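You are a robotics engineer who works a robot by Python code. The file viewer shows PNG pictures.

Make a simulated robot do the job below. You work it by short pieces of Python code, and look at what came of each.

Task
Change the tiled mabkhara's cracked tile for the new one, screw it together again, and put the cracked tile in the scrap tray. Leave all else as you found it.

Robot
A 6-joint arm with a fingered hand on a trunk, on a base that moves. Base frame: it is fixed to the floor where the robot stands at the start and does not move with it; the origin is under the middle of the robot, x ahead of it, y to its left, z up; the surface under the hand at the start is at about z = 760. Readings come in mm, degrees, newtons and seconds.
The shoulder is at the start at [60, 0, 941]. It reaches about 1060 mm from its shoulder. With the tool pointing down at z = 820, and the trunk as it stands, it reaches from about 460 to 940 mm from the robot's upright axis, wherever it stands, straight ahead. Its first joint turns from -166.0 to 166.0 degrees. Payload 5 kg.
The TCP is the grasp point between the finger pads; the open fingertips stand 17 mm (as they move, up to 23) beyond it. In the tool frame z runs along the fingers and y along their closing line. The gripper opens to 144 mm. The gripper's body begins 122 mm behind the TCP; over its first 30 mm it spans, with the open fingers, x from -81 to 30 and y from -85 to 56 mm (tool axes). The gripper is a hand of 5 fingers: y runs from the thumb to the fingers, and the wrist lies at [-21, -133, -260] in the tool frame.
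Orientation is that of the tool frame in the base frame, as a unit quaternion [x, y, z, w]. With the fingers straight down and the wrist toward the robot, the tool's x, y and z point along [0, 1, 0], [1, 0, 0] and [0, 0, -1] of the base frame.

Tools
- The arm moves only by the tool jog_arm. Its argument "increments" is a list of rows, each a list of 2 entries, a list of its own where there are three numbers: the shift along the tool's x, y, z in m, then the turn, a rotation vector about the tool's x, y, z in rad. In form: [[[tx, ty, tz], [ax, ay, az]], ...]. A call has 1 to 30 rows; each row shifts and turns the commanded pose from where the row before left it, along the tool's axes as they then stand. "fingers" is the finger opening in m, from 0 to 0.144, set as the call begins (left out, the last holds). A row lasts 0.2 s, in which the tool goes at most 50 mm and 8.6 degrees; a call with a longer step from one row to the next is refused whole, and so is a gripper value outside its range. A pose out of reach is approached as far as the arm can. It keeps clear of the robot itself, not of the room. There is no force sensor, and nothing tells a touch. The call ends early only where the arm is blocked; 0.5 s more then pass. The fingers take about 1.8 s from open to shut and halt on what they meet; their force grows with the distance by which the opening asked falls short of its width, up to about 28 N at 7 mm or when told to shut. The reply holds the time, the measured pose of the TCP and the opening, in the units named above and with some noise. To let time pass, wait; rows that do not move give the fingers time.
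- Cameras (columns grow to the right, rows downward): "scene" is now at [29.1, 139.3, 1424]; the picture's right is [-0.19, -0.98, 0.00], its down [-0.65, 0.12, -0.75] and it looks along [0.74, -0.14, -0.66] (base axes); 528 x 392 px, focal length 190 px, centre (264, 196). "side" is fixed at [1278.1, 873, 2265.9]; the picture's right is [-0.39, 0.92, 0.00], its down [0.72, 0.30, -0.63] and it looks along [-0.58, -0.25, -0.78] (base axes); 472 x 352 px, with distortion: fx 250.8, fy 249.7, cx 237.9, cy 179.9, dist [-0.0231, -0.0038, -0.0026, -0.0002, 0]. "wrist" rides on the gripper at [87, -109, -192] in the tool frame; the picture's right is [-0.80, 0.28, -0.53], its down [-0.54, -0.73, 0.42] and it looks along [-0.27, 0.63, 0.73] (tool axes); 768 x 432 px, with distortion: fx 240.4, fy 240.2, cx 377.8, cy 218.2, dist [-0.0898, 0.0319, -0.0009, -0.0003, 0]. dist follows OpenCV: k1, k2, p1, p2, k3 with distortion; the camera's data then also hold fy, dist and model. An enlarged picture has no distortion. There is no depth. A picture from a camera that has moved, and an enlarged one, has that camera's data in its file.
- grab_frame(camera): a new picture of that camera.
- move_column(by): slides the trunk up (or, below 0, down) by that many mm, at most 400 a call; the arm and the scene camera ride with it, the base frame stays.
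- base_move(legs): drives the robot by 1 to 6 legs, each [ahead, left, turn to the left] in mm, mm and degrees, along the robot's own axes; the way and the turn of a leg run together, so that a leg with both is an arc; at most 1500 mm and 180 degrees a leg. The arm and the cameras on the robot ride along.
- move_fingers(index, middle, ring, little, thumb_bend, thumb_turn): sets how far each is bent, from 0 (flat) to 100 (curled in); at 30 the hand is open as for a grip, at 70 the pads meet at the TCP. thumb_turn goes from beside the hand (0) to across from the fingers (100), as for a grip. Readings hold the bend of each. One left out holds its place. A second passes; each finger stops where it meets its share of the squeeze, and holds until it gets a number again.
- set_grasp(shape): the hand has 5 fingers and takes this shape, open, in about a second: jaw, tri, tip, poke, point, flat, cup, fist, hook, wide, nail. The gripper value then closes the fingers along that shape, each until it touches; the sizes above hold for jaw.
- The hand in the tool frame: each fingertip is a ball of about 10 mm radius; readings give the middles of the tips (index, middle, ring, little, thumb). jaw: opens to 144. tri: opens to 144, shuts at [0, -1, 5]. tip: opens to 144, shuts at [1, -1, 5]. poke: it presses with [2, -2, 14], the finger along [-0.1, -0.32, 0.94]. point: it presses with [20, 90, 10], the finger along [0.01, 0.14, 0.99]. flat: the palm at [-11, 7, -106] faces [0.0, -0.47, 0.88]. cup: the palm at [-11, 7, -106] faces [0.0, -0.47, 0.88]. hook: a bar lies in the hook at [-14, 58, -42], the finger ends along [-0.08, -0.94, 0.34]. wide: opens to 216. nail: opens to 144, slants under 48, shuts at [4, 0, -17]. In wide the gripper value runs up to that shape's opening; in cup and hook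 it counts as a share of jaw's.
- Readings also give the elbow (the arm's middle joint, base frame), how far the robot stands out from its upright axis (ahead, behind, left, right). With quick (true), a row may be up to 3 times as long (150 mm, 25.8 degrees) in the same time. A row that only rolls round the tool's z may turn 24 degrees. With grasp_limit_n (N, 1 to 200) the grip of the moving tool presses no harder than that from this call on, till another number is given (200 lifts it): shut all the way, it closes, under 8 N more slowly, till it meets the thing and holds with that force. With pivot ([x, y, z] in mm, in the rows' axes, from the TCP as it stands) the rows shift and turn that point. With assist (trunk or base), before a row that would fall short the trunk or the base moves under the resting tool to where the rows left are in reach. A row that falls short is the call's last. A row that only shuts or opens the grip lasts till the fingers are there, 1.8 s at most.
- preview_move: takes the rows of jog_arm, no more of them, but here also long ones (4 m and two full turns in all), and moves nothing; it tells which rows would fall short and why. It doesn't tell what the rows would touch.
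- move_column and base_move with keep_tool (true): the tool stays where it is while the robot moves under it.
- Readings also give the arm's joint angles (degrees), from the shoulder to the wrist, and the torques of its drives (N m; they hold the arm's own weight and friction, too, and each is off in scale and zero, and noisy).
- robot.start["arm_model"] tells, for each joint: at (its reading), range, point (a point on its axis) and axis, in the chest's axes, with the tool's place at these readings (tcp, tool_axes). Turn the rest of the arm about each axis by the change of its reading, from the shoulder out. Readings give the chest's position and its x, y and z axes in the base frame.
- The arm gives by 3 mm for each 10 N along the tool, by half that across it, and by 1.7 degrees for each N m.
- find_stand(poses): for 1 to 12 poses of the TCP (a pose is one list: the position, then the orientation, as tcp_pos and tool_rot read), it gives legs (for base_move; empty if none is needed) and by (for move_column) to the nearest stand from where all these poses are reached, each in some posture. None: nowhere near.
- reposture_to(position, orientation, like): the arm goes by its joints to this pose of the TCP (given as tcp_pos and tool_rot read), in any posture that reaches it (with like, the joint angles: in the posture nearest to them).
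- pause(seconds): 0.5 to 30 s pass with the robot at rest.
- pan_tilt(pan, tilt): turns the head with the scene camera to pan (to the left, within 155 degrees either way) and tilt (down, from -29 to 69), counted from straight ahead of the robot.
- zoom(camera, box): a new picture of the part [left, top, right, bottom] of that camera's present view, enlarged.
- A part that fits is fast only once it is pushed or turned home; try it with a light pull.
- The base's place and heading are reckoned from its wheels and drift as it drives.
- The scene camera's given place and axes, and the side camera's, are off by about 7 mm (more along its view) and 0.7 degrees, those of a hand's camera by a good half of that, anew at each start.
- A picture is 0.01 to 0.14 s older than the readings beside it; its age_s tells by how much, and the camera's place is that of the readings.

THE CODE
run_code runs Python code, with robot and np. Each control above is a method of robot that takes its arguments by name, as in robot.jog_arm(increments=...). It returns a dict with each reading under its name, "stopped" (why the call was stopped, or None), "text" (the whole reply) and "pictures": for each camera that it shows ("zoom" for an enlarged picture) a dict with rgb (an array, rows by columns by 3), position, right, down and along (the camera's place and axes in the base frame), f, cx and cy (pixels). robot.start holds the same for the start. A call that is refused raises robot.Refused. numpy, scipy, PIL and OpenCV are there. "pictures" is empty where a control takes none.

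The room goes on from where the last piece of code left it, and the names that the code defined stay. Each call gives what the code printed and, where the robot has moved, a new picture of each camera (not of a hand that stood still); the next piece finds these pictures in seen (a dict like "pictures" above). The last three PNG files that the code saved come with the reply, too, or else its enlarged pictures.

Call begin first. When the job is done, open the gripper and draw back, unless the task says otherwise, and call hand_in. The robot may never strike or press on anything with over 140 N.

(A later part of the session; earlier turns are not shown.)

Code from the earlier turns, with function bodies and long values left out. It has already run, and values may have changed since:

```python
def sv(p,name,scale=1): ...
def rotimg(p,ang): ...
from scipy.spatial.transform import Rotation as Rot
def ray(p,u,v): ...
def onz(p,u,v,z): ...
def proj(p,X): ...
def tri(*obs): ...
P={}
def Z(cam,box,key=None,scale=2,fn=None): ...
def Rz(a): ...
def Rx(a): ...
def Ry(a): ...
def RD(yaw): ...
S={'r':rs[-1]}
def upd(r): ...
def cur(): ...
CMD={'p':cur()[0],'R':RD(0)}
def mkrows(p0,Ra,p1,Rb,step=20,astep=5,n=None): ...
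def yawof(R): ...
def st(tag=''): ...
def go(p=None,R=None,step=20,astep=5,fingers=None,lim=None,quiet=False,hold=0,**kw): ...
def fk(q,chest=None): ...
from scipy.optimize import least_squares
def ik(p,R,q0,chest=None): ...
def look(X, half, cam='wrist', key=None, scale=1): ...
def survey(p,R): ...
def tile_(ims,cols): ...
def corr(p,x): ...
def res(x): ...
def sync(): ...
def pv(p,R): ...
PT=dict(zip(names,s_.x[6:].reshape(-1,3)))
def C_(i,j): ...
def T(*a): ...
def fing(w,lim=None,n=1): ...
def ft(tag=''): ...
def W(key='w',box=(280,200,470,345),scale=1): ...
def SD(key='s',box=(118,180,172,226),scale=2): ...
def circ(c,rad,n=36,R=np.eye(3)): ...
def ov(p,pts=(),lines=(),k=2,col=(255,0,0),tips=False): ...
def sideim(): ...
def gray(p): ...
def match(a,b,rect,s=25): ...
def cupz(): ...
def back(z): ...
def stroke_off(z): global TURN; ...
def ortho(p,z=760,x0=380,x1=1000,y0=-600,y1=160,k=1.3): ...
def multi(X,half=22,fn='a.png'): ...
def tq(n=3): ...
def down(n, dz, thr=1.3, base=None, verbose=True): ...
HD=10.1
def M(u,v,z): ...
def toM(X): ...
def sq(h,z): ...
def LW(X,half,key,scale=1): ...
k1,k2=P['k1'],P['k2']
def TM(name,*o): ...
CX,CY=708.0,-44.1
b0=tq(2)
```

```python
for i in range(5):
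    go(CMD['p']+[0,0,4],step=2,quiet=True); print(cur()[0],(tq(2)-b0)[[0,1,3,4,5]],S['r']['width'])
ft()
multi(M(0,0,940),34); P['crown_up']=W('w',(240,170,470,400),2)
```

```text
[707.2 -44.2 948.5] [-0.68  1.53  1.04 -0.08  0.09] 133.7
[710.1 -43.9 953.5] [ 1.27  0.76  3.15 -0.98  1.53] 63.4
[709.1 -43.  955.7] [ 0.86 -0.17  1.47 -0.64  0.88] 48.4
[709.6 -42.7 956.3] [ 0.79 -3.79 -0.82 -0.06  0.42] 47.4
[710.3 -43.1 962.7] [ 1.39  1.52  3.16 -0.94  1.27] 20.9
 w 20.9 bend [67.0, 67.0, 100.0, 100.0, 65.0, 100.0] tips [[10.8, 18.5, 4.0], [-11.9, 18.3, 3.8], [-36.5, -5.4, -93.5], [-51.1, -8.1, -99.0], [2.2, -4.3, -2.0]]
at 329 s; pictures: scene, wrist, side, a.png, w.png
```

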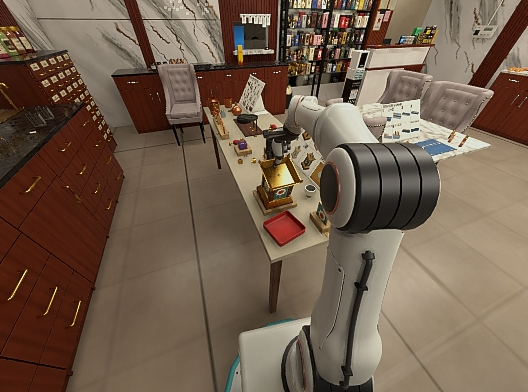

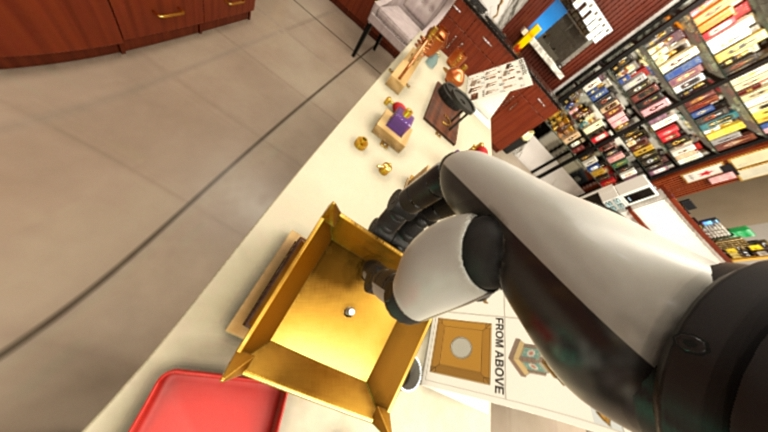

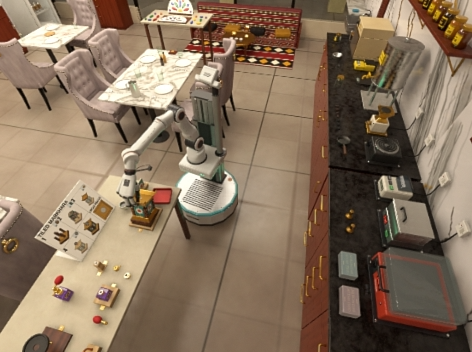

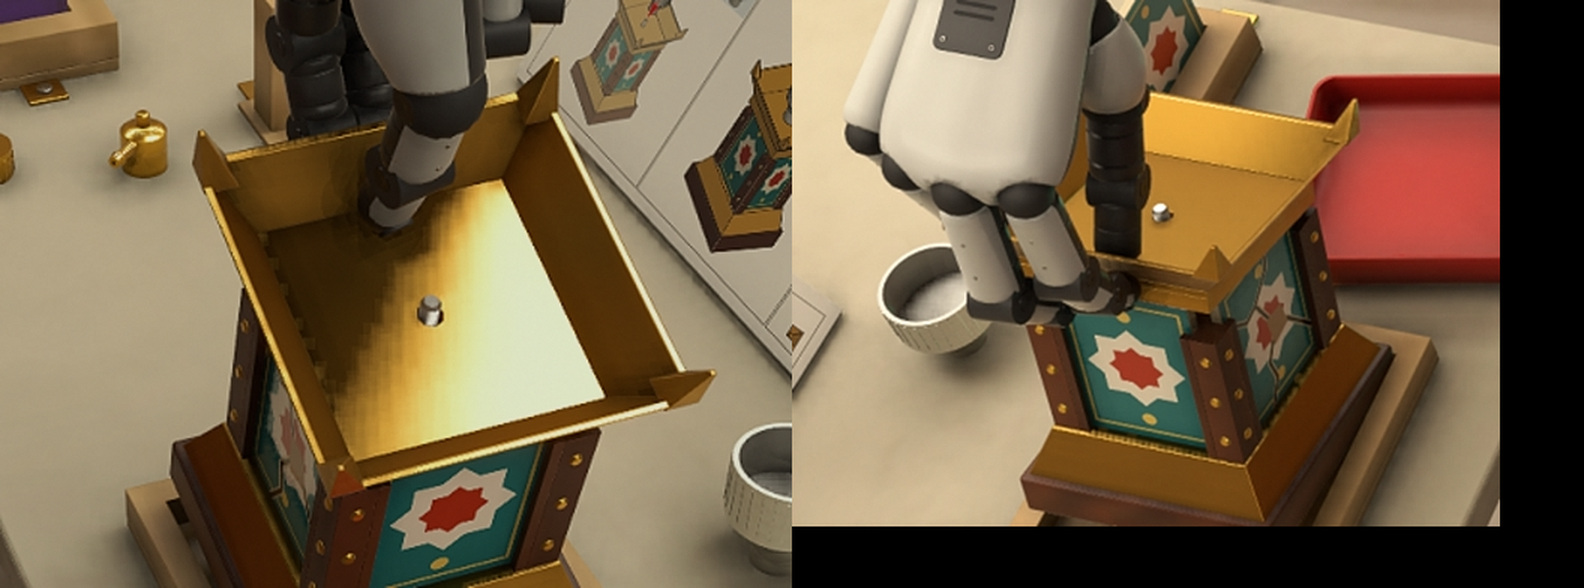

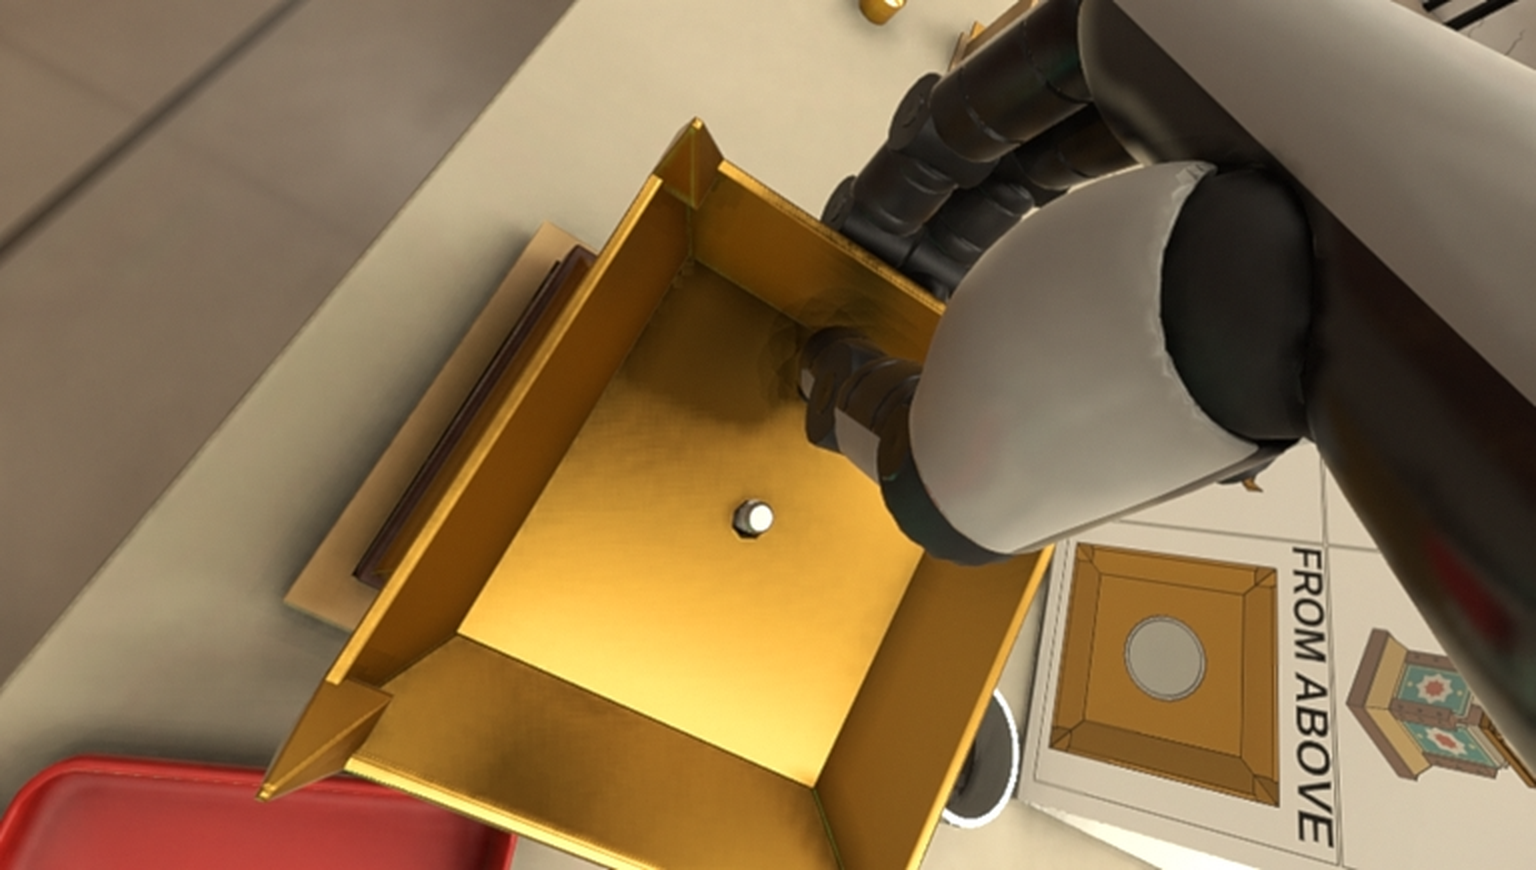

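```python
P['t_side']=Z('side',(118,186,172,232),'a',2)
P['t_scene']=Z('scene',[245,150,315,220],'b',2)
P['t_scene2']=Z('scene',[250,185,300,218],'c',2)
```

```text
at 329 s; pictures: a.png, b.png, c.png
```

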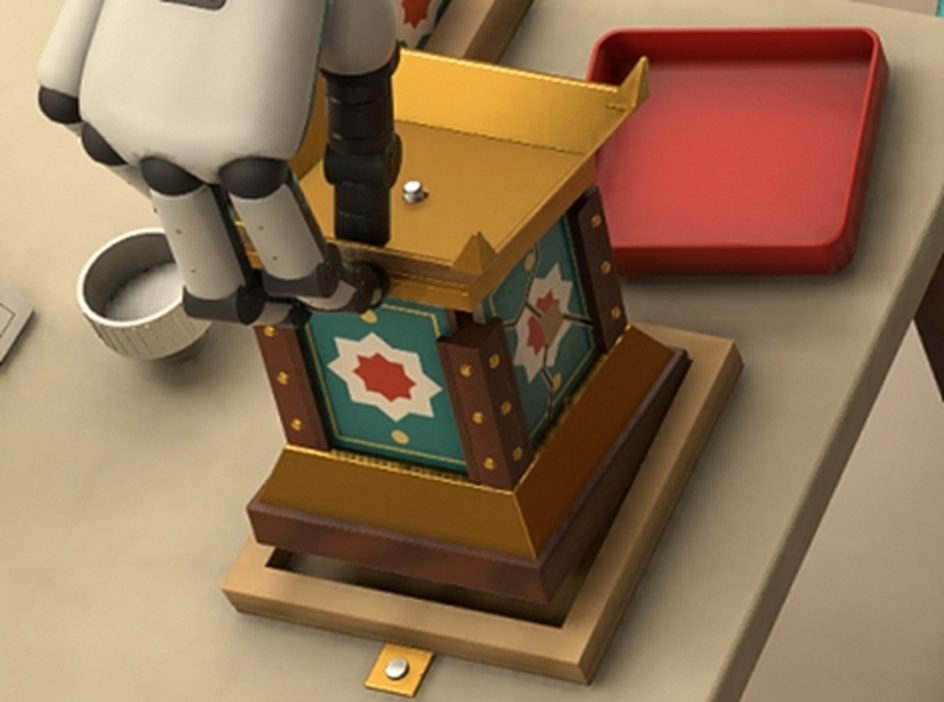

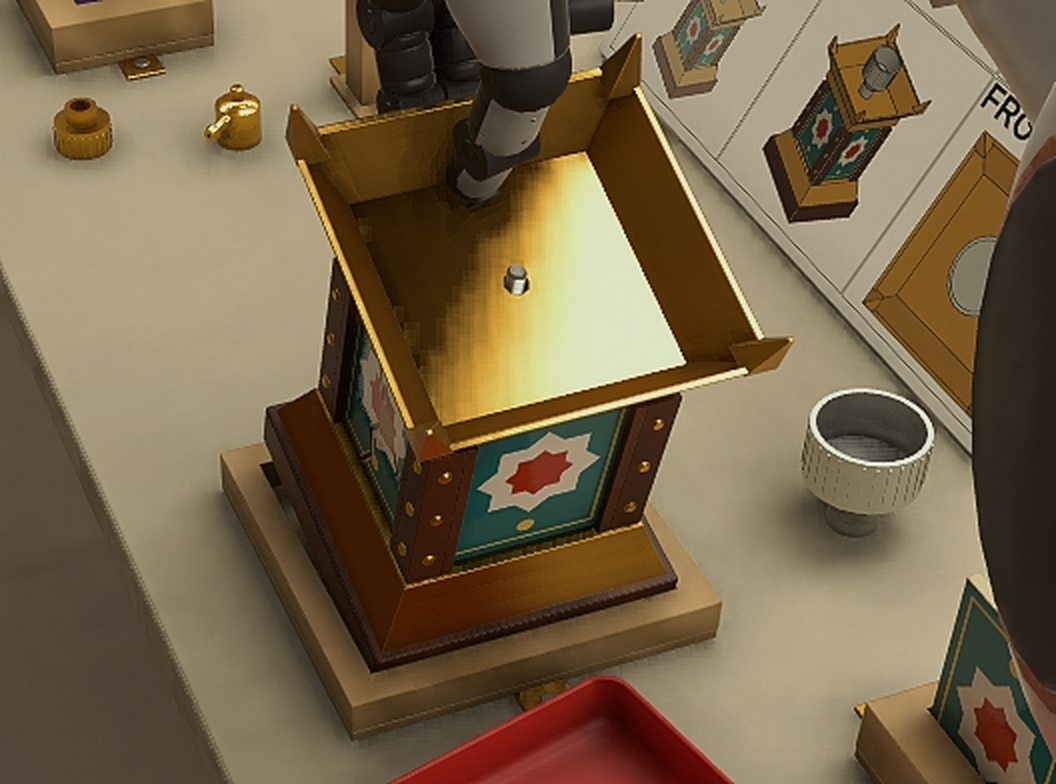

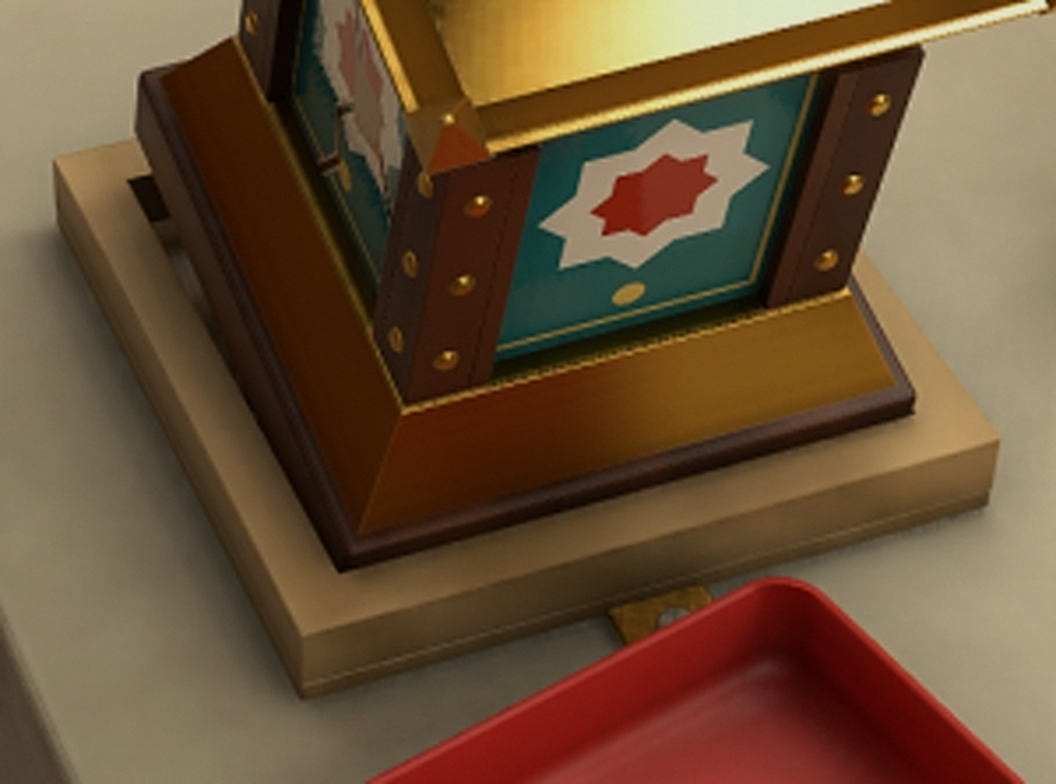

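```python
def fitpose(obs_,x0=None):
    # obs_: (pic, model point in M frame, u, v); returns rigid motion in M frame about (0,0,923)
    o=np.array([0,0,923.])
    def tf(x,m): return Rot.from_rotvec(np.radians(x[3:])).apply(np.array(m,float)-o)+o+x[:3]
    def f(x): return np.concatenate([proj(p,M(*tf(x,m)))[0]-[u,v] for p,m,u,v in obs_])
    s=least_squares(f,np.zeros(6) if x0 is None else x0); return s.x,np.sqrt(np.mean(s.fun**2))
w=P['crown_up']
print(fitpose([(w,(50,50,923),693,262),(w,(-50,50,923),457,635),(w,(-50,-50,923),814,788),(w,(70.7,70.7,963.5),697,122),(w,(-70.7,70.7,963.5),264,797),(w,(0,0,923),750,520)]))
w=P['crown_grip']
print(fitpose([(w,(50,50,923),731,162),(w,(-50,50,923),560,472),(w,(70.7,70.7,963.5),757,5),(w,(-70.7,70.7,963.5),465,491),(w,(-70.7,-70.7,963.5),1051,775),(w,(0,0,923),810,385)]))
# jig and foot
TM('jig NL top',(k2,133,681),(k1,405,811))
TM('foot NL top',(k2,222,645),(k1,484,783))
TM('foot FL top',(k2,487,237),(C_(12,0),158,622-435))
# calibrate fixed cameras with known points
def fitcam(obs_):
    def f(x): return np.r_[np.concatenate([proj(corr(p,x),X)[0]-[u,v] for p,X,u,v in obs_]),x[:3]/10,x[3:]/1]
    s=least_squares(f,np.zeros(6));print(s.fun.round(1));return s.x
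s0=P['s0'];c0=P['c0']
SIDE=fitcam([(s0,PT['NL'],528,228),(s0,PT['FL'],420,443),(s0,PT['NR'],293,183),(s0,PT['FR'],164,394),(s0,[707.5,-44,976],343,293),(s0,M(97,0,764),380,640),(s0,[554,-201.7,864],345,124)]);print(SIDE)
SCN=fitcam([(c0,PT['NL'],312,254),(c0,PT['FL'],227,120),(c0,PT['NR'],550,198),(c0,PT['H2'],775,663),(c0,[482.4,-214.9,863],788,510),(c0,[554,-201.7,864],711,425)]);print(SCN)
ts=corr(P['t_side'],SIDE);tc=corr(P['t_scene'],SCN)
TM('foot FL top now',(ts,541,565),(tc,266,409))
TM('foot NL top now',(ts,687,351),(tc,373,661))
TM('pocket FL top',(ts,561,626),(tc,260,464))
TM('stud top now',(ts,412,187),(tc,516,272))
```

```text
(array([-38.47,  -0.83,  16.77,   0.09, -22.71,   0.62]), np.float64(1.9116870361416334))
(array([-1.64, -0.36,  0.43, -0.09, -0.41,  0.46]), np.float64(1.606041782672418))
jig NL top [-83.9   84.42 782.9 ] [0.4, 0.4]
foot NL top [-68.07  70.63 785.5 ] [0.5, 0.5]
foot FL top [ 70.05  70.51 788.4 ] [0.2, 0.2]
[ 2.  -0.9 -4.9 -0.8 -0.9 -0.8  1.5 -1.1  2.6  2.8  1.1  0.8 -1.5 -0.  -0.7 -0.6 -0.4 -0.1  0.6  0.2]
[-7.23 -5.89 -3.71 -0.06  0.61  0.25]
[ 1.2 -1.1 -0.5  0.6 -0.3 -0.6  1.7 -1.2 -0.8  3.1 -1.3 -0.9  0.5  0.9  0.2 -0.2 -0.2  0.2]
[ 5.47  8.83  2.05 -0.21 -0.23  0.22]
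foot FL top now [ 62.26  68.95 822.9 ] [0.1, 0.1]
foot NL top now [-70.41  70.03 790.  ] [0.0, 0.0]
pocket FL top [ 70.77  70.58 784.3 ] [0.4, 0.4]
stud top now [-38.47  -0.97 945.1 ] [0.4, 0.4]
at 329 s; pictures: none, as the robot has not moved
```

```python
def rotabout(piv,axis,ang,**kw):
    Rr=Rot.from_rotvec(np.radians(ang)*np.array(axis,float)).as_matrix()
    go(piv+Rr@(CMD['p']-piv),Rr@CMD['R'],**kw)
VAX=Rz(HD)@[0,1,0]; UAX=Rz(HD)@[1,0,0]
piv=M(-70,0,783)
for i in range(3):
    rotabout(piv,VAX,2,step=2,astep=0.5,quiet=True); print(cur()[0],cur()[0]-CMD['p'],tq(2)[[0,1,3,4,5]],S['r']['width'])
    if abs(S['r']['width']-21)>6: break
ft()
Z('side',(118,186,172,232),'a',2);Z('scene',[245,150,315,220],'b',2)
```

```text
[715.1 -43.2 963.4] [ 0.96 -0.19  2.95] [  0.91 -24.84 -13.43   0.05  -0.15] 14.7
 w 14.7 bend [67.0, 67.0, 100.0, 100.0, 67.0, 100.0] tips [[11.6, 16.0, 5.0], [-12.7, 16.0, 4.7], [-36.5, -5.4, -93.5], [-51.1, -8.1, -99.0], [1.7, -2.9, 0.4]]
at 331 s; pictures: scene, wrist, side, a.png, b.png
```

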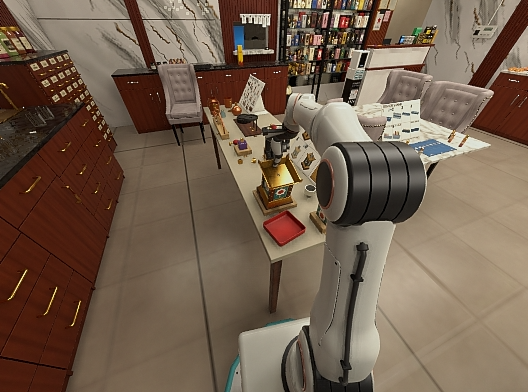

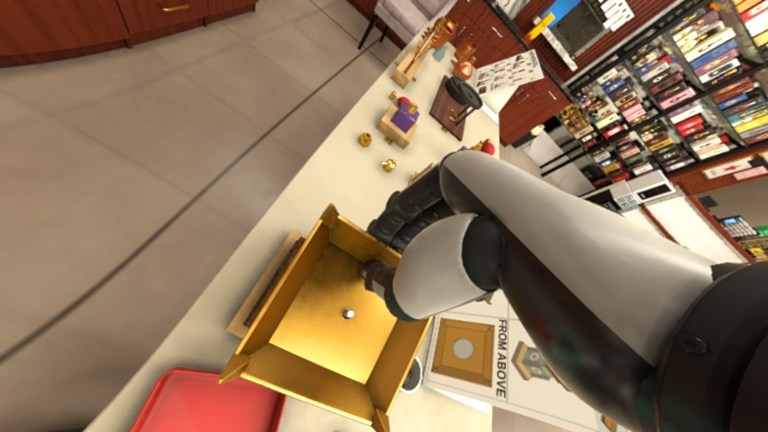

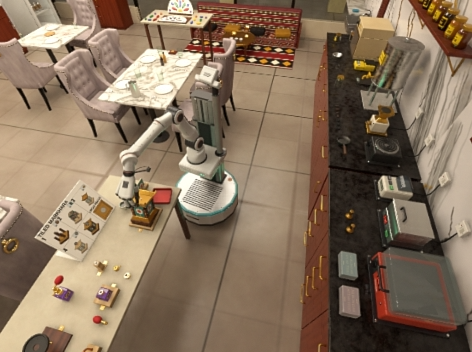

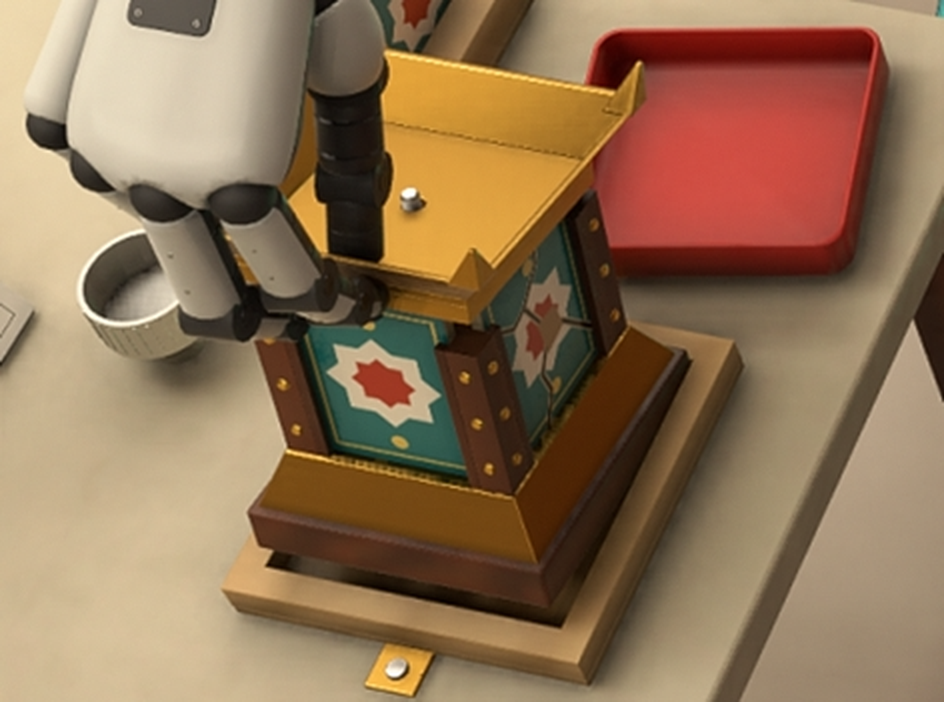

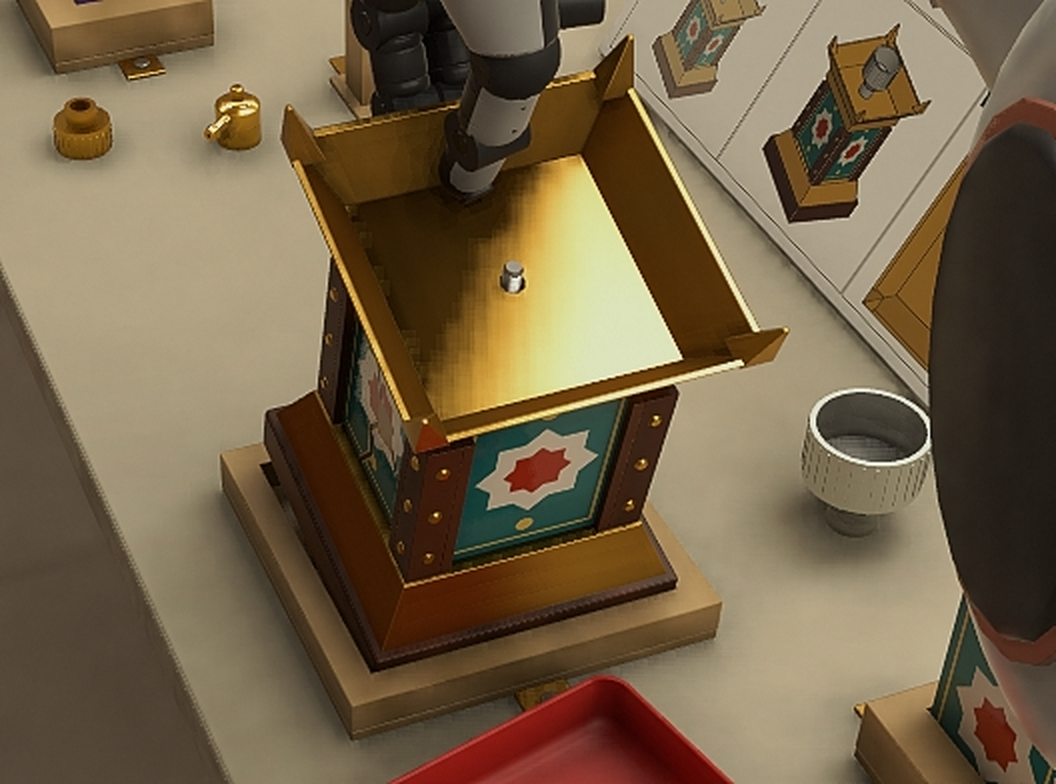

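```python
go(CMD['p']+[0,0,1.5],quiet=True)
for i in range(3):
    rotabout(piv,VAX,2,step=2,astep=0.5,quiet=True); print(cur()[0],cur()[0]-CMD['p'],tq(2)[[0,1,3,4,5]],S['r']['width'])
    if np.linalg.norm(cur()[0]-CMD['p'])>6: break
ft()
Z('side',(118,186,172,232),'a',2);Z('scene',[245,150,315,220],'b',2)
```

```text
[721.2 -40.2 961.7] [0.95 1.72 2.52] [  1.11 -26.36 -13.75  -0.07  -0.07] 11.2
[729.2 -40.5 958.2] [2.95 0.35 2.01] [  1.58 -27.96 -14.31  -0.33  -0.14] 11.1
[733.9 -39.5 955.8] [1.75 0.3  2.8 ] [  1.31 -28.23 -14.16  -0.18   0.11] 11.1
 w 11.1 bend [67.0, 67.0, 100.0, 100.0, 74.0, 100.0] tips [[11.8, 14.3, 6.3], [-12.9, 15.4, 5.5], [-36.5, -5.4, -93.5], [-51.1, -8.1, -99.0], [2.0, -2.9, -0.1]]
at 336 s; pictures: scene, wrist, side, a.png, b.png
```

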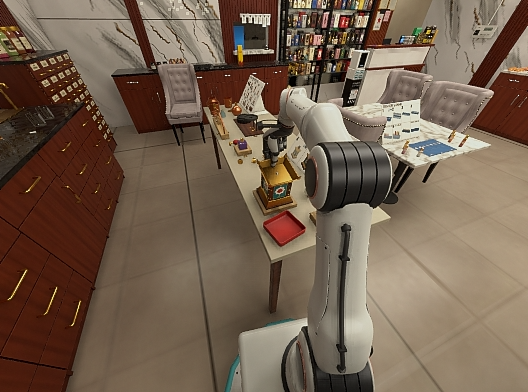

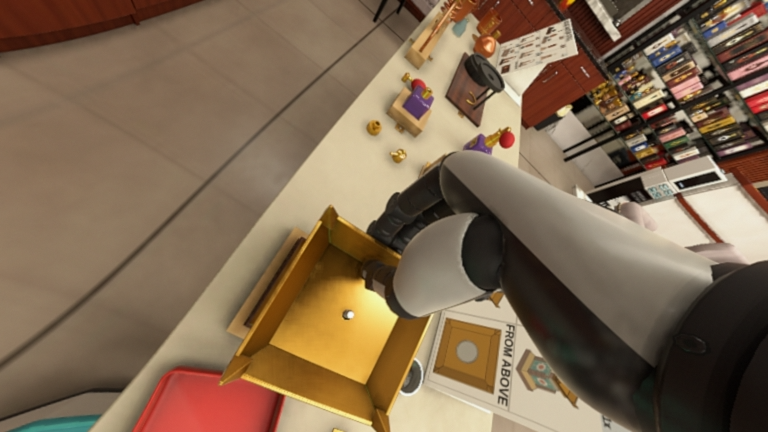

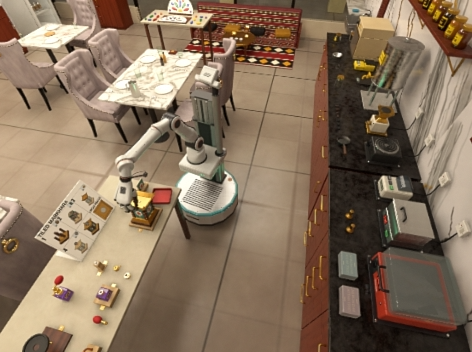

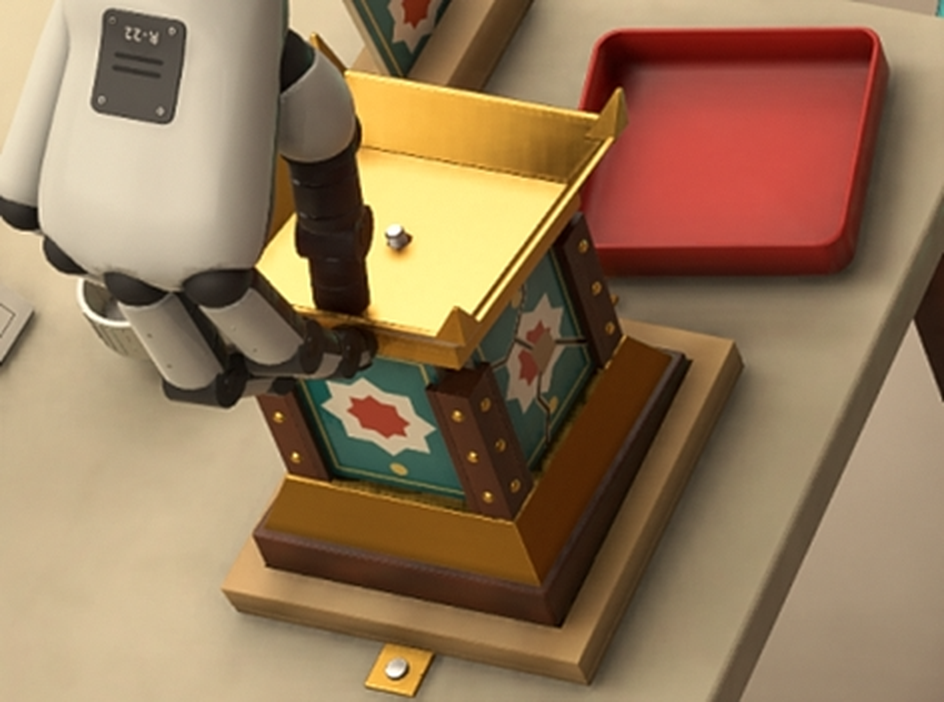

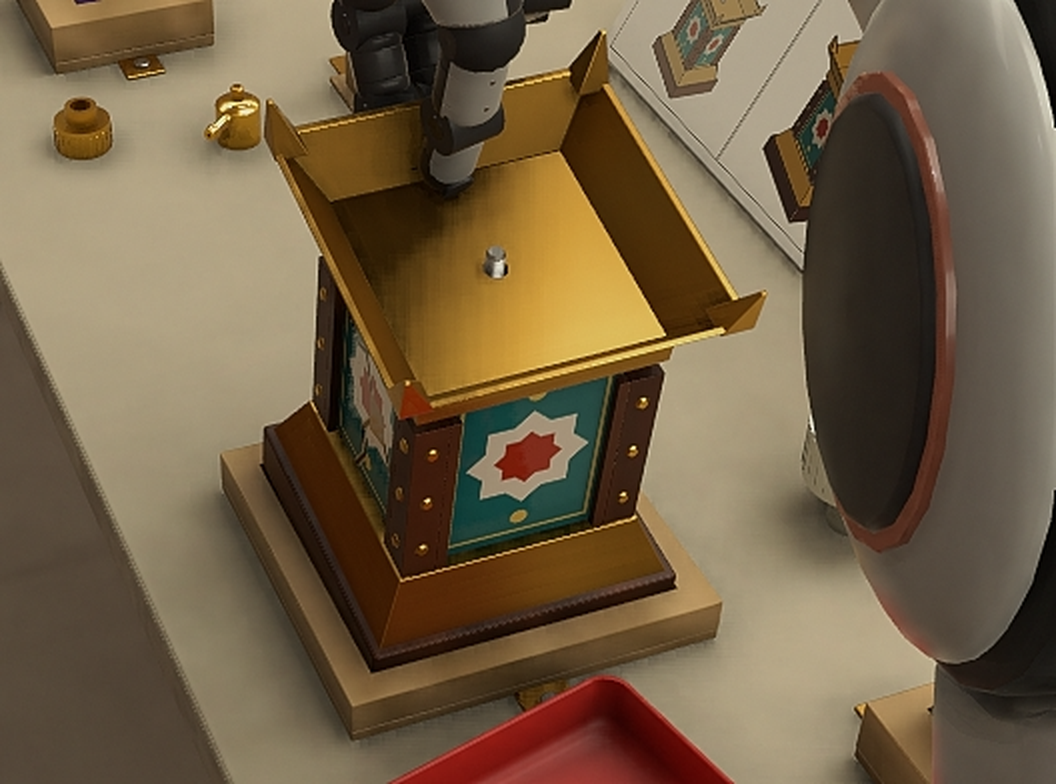

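```python
for i in range(3):
    rotabout(piv,VAX,1.3,step=2,astep=0.5,quiet=True); print(cur()[0],cur()[0]-CMD['p'],tq(2)[[0,1,3,4,5]],S['r']['width'])
    if np.linalg.norm(cur()[0]-CMD['p'])>6: break
ft()
Z('side',(118,186,172,232),'a',2);Z('scene',[245,150,315,220],'b',2)
```

```text
[736.1 -39.4 952.8] [ 0.18 -0.27  1.99] [  0.77 -29.48 -15.81   0.11  -0.83] 12.8
[739.  -37.9 949.7] [-0.64  0.56  1.17] [ -0.12 -31.7  -17.13   0.55  -1.43] 12.1
[742.9 -37.3 948.2] [-0.41  0.51  2.03] [ -0.36 -31.32 -16.84   0.68  -1.52] 7.7
 w 7.7 bend [69.0, 68.0, 100.0, 100.0, 69.0, 100.0] tips [[11.5, 13.0, 6.0], [-11.5, 13.0, 4.9], [-36.5, -5.4, -93.5], [-51.1, -8.1, -99.0], [2.1, -4.7, 0.9]]
at 340 s; pictures: scene, wrist, side, a.png, b.png
```

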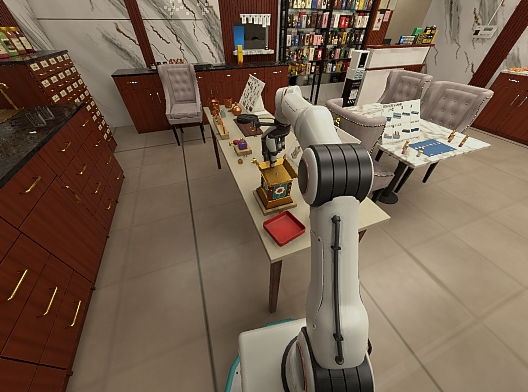

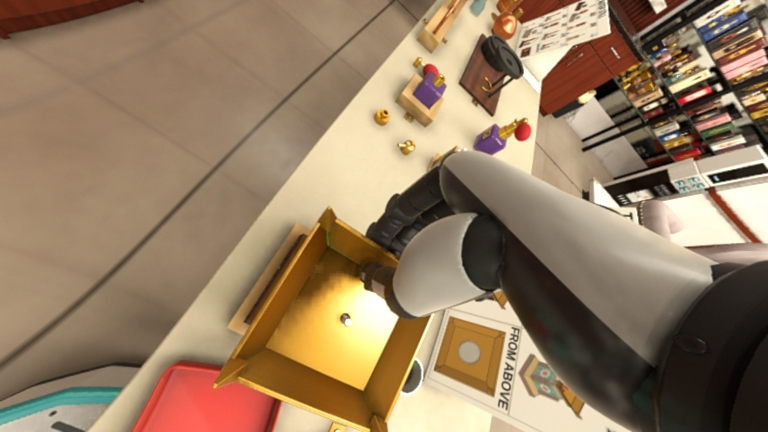

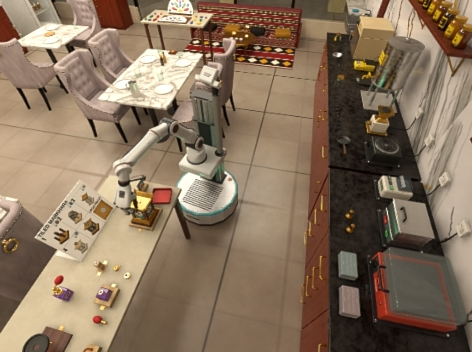

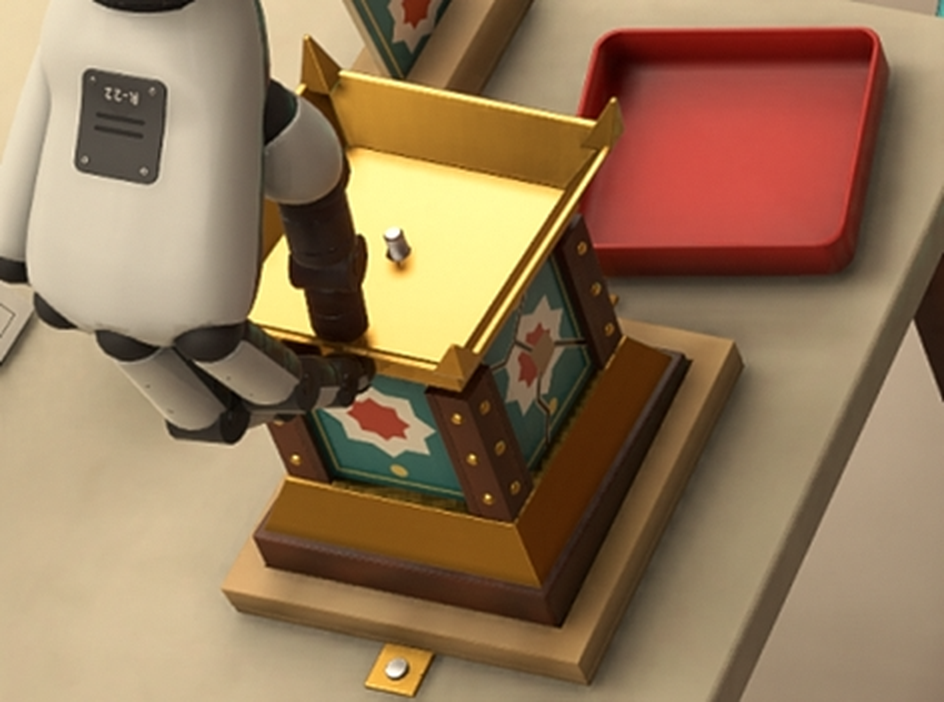

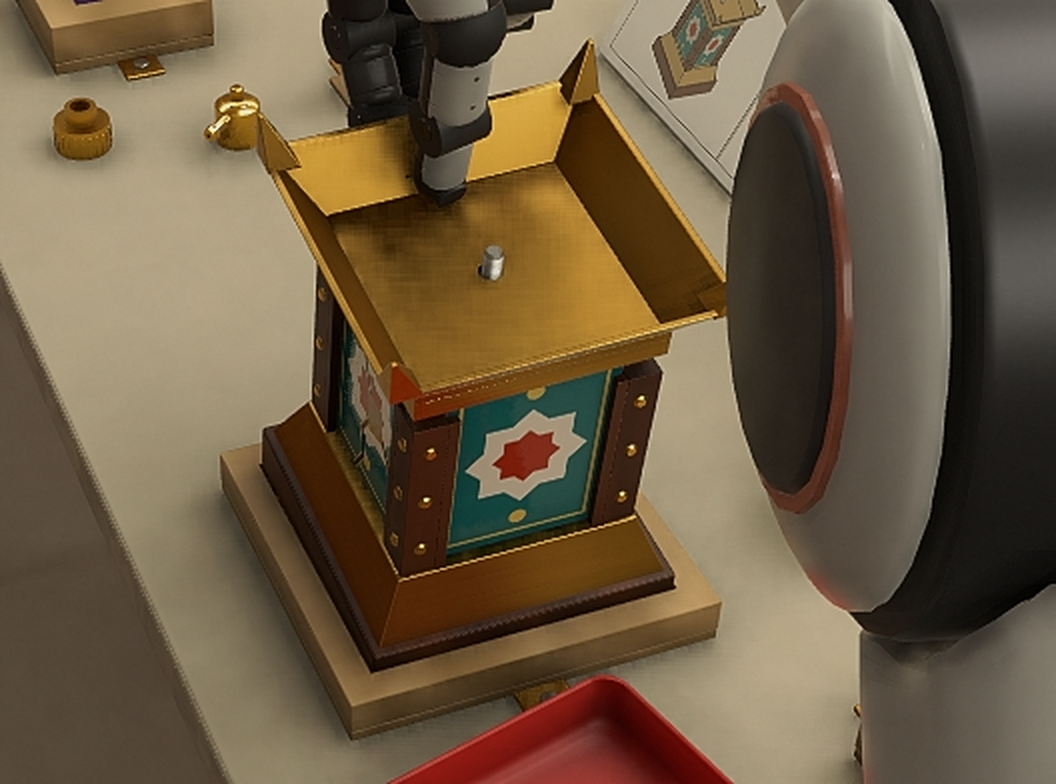

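```python
ref=Z('side',(118,186,172,232),None,2); b1=tq(3)
def bodyshift():
    q=Z('side',(118,186,172,232),None,2); return match(ref,q,(465,440,540,530),s=40)
for i in range(3):
    go(CMD['p']+[0,0,-2],step=1,quiet=True); d,m=bodyshift(); print(cur()[0],cur()[0]-CMD['p'],(tq(2)-b1)[[0,1,3,4,5]],S['r']['width'],d,m)
    if np.linalg.norm(d)>3 or np.linalg.norm(cur()[0]-CMD['p'])>7: break
ft()
Z('side',(118,186,172,232),'a',2);Z('scene',[245,150,315,220],'b',2)
```

```text
[743.5 -37.2 946.7] [0.19 0.61 2.53] [ 0.3   0.75  1.48 -0.2   0.18] 7.9 [-0.    0.01] 0.9985424280166626
[743.8 -37.2 945.8] [0.49 0.61 3.63] [-0.22  2.51  1.84 -0.18  0.48] 7.8 [ 0.01 -0.03] 0.9975684285163879
[743.1 -37.1 944.6] [-0.21  0.71  4.43] [-0.55  4.16  2.83 -0.11  0.36] 7.6 [0.01 0.01] 0.9959776401519775
 w 7.6 bend [68.0, 68.0, 100.0, 100.0, 69.0, 100.0] tips [[11.3, 14.1, 5.5], [-11.6, 14.4, 7.3], [-36.5, -5.4, -93.5], [-51.1, -8.1, -99.0], [2.1, -4.7, 0.9]]
at 345 s; pictures: scene, wrist, side, a.png, b.png
```

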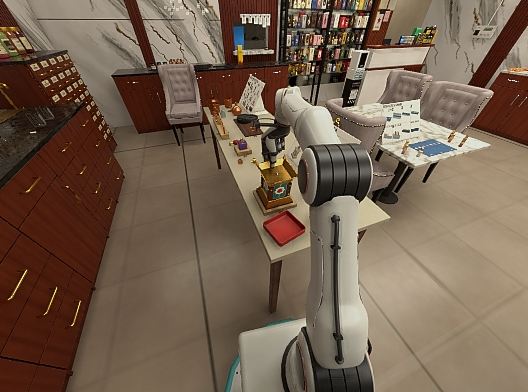

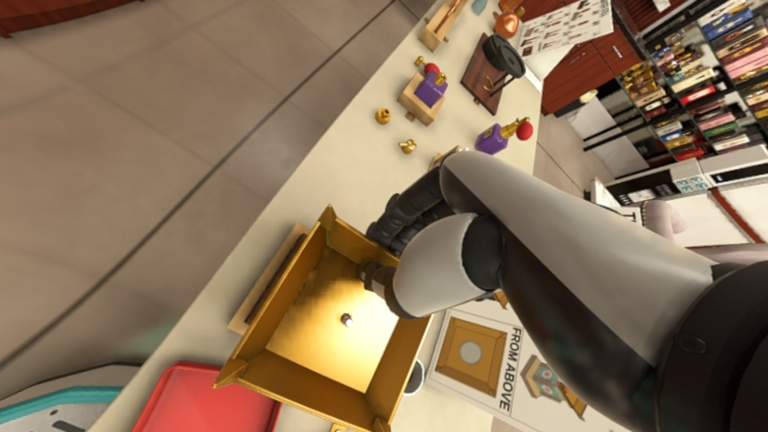

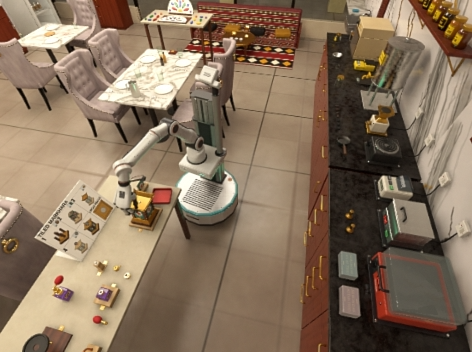

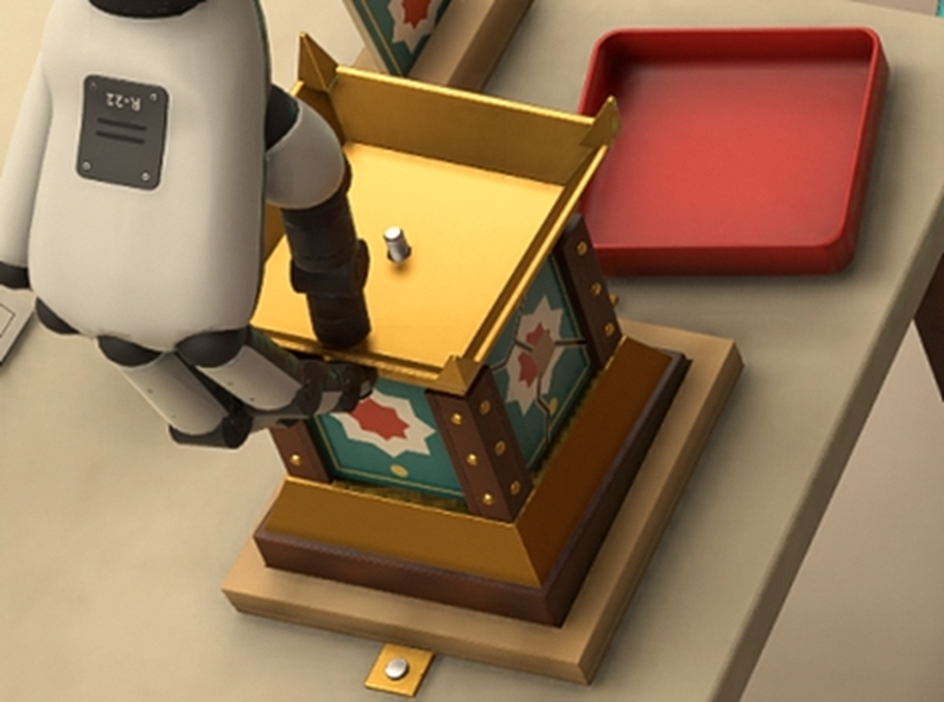

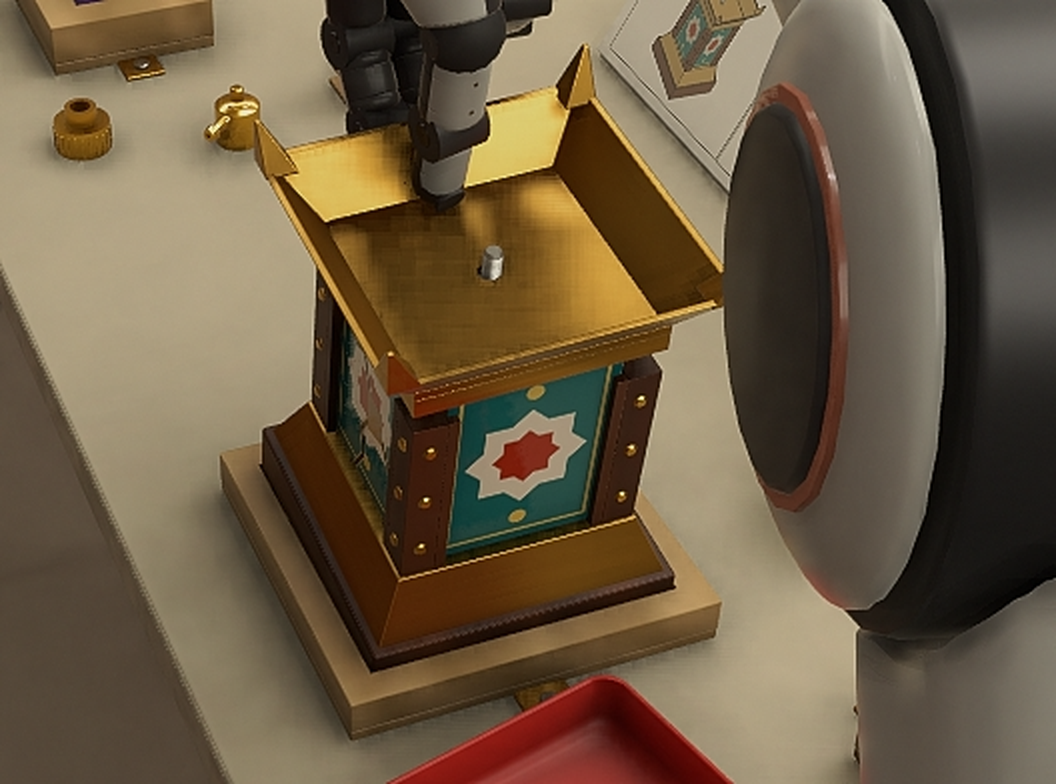

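```python
go(CMD['p']+[0,0,6],step=2); 
fing(0,lim=4,n=3); ft(); 
go(CMD['p']+[0,0,3],step=1,fingers=18); ft(); print(bodyshift())
go(CMD['p']+[0,0,4],step=1.5,fingers=36); ft(); print(bodyshift(),tq(2)-b1)
Z('side',(118,186,172,232),'a',2);Z('scene',[245,150,315,220],'b',2); W('w',(240,170,470,400))
```

```text
t 345.5 p [743.1 -36.6 946.5] yaw 10.6 dP [-0.21  1.21  0.33] dR [-0.39  0.3   0.54] w 7.8 tq [-0.69, -31.9, -0.3, -16.93, 0.91, -1.35, 0.21] stop None
 w 7.2 bend [68.0, 68.0, 100.0, 100.0, 68.0, 100.0] tips [[11.9, 13.5, 5.9], [-12.1, 13.9, 5.8], [-35.0, -7.3, -93.4], [-51.1, -8.1, -99.0], [1.9, -7.2, 1.5]]
 t 347.7 p [743.7 -36.9 950.1] yaw 10.5 dP [0.39 0.91 0.93] dR [-0.44 -0.12  0.47] w 16.9 tq [0.4, -31.52, -0.26, -17.08, 0.56, -1.13, 0.05] stop None
 w 16.9 bend [65.0, 65.0, 100.0, 100.0, 65.0, 100.0] tips [[12.2, 18.7, 5.3], [-12.3, 18.8, 6.3], [-35.1, -7.3, -90.1], [-53.3, -8.3, -97.3], [0.5, -15.0, 3.2]]
(array([ 0.05, -0.07], dtype=float32), 0.9964239597320557)
 t 348.6 p [744.1 -37.3 954.5] yaw 10.5 dP [0.79 0.51 1.33] dR [-0.42 -0.28  0.47] w 35.4 tq [0.09, -31.69, -0.51, -17.32, 0.42, -1.07, 0.09] stop None
 w 35.4 bend [60.0, 60.0, 95.0, 96.0, 60.0, 100.0] tips [[12.1, 27.7, 5.9], [-11.9, 28.0, 6.4], [-35.1, -10.5, -77.9], [-51.7, -12.1, -87.8], [-0.4, -28.6, 3.8]]
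(array([ 0.06, -0.07], dtype=float32), 0.9936521053314209) [ 0.44 -1.08 -0.25 -0.5  -0.21  0.3  -0.05]
at 349 s; pictures: scene, wrist, side, a.png, b.png, w.png
```

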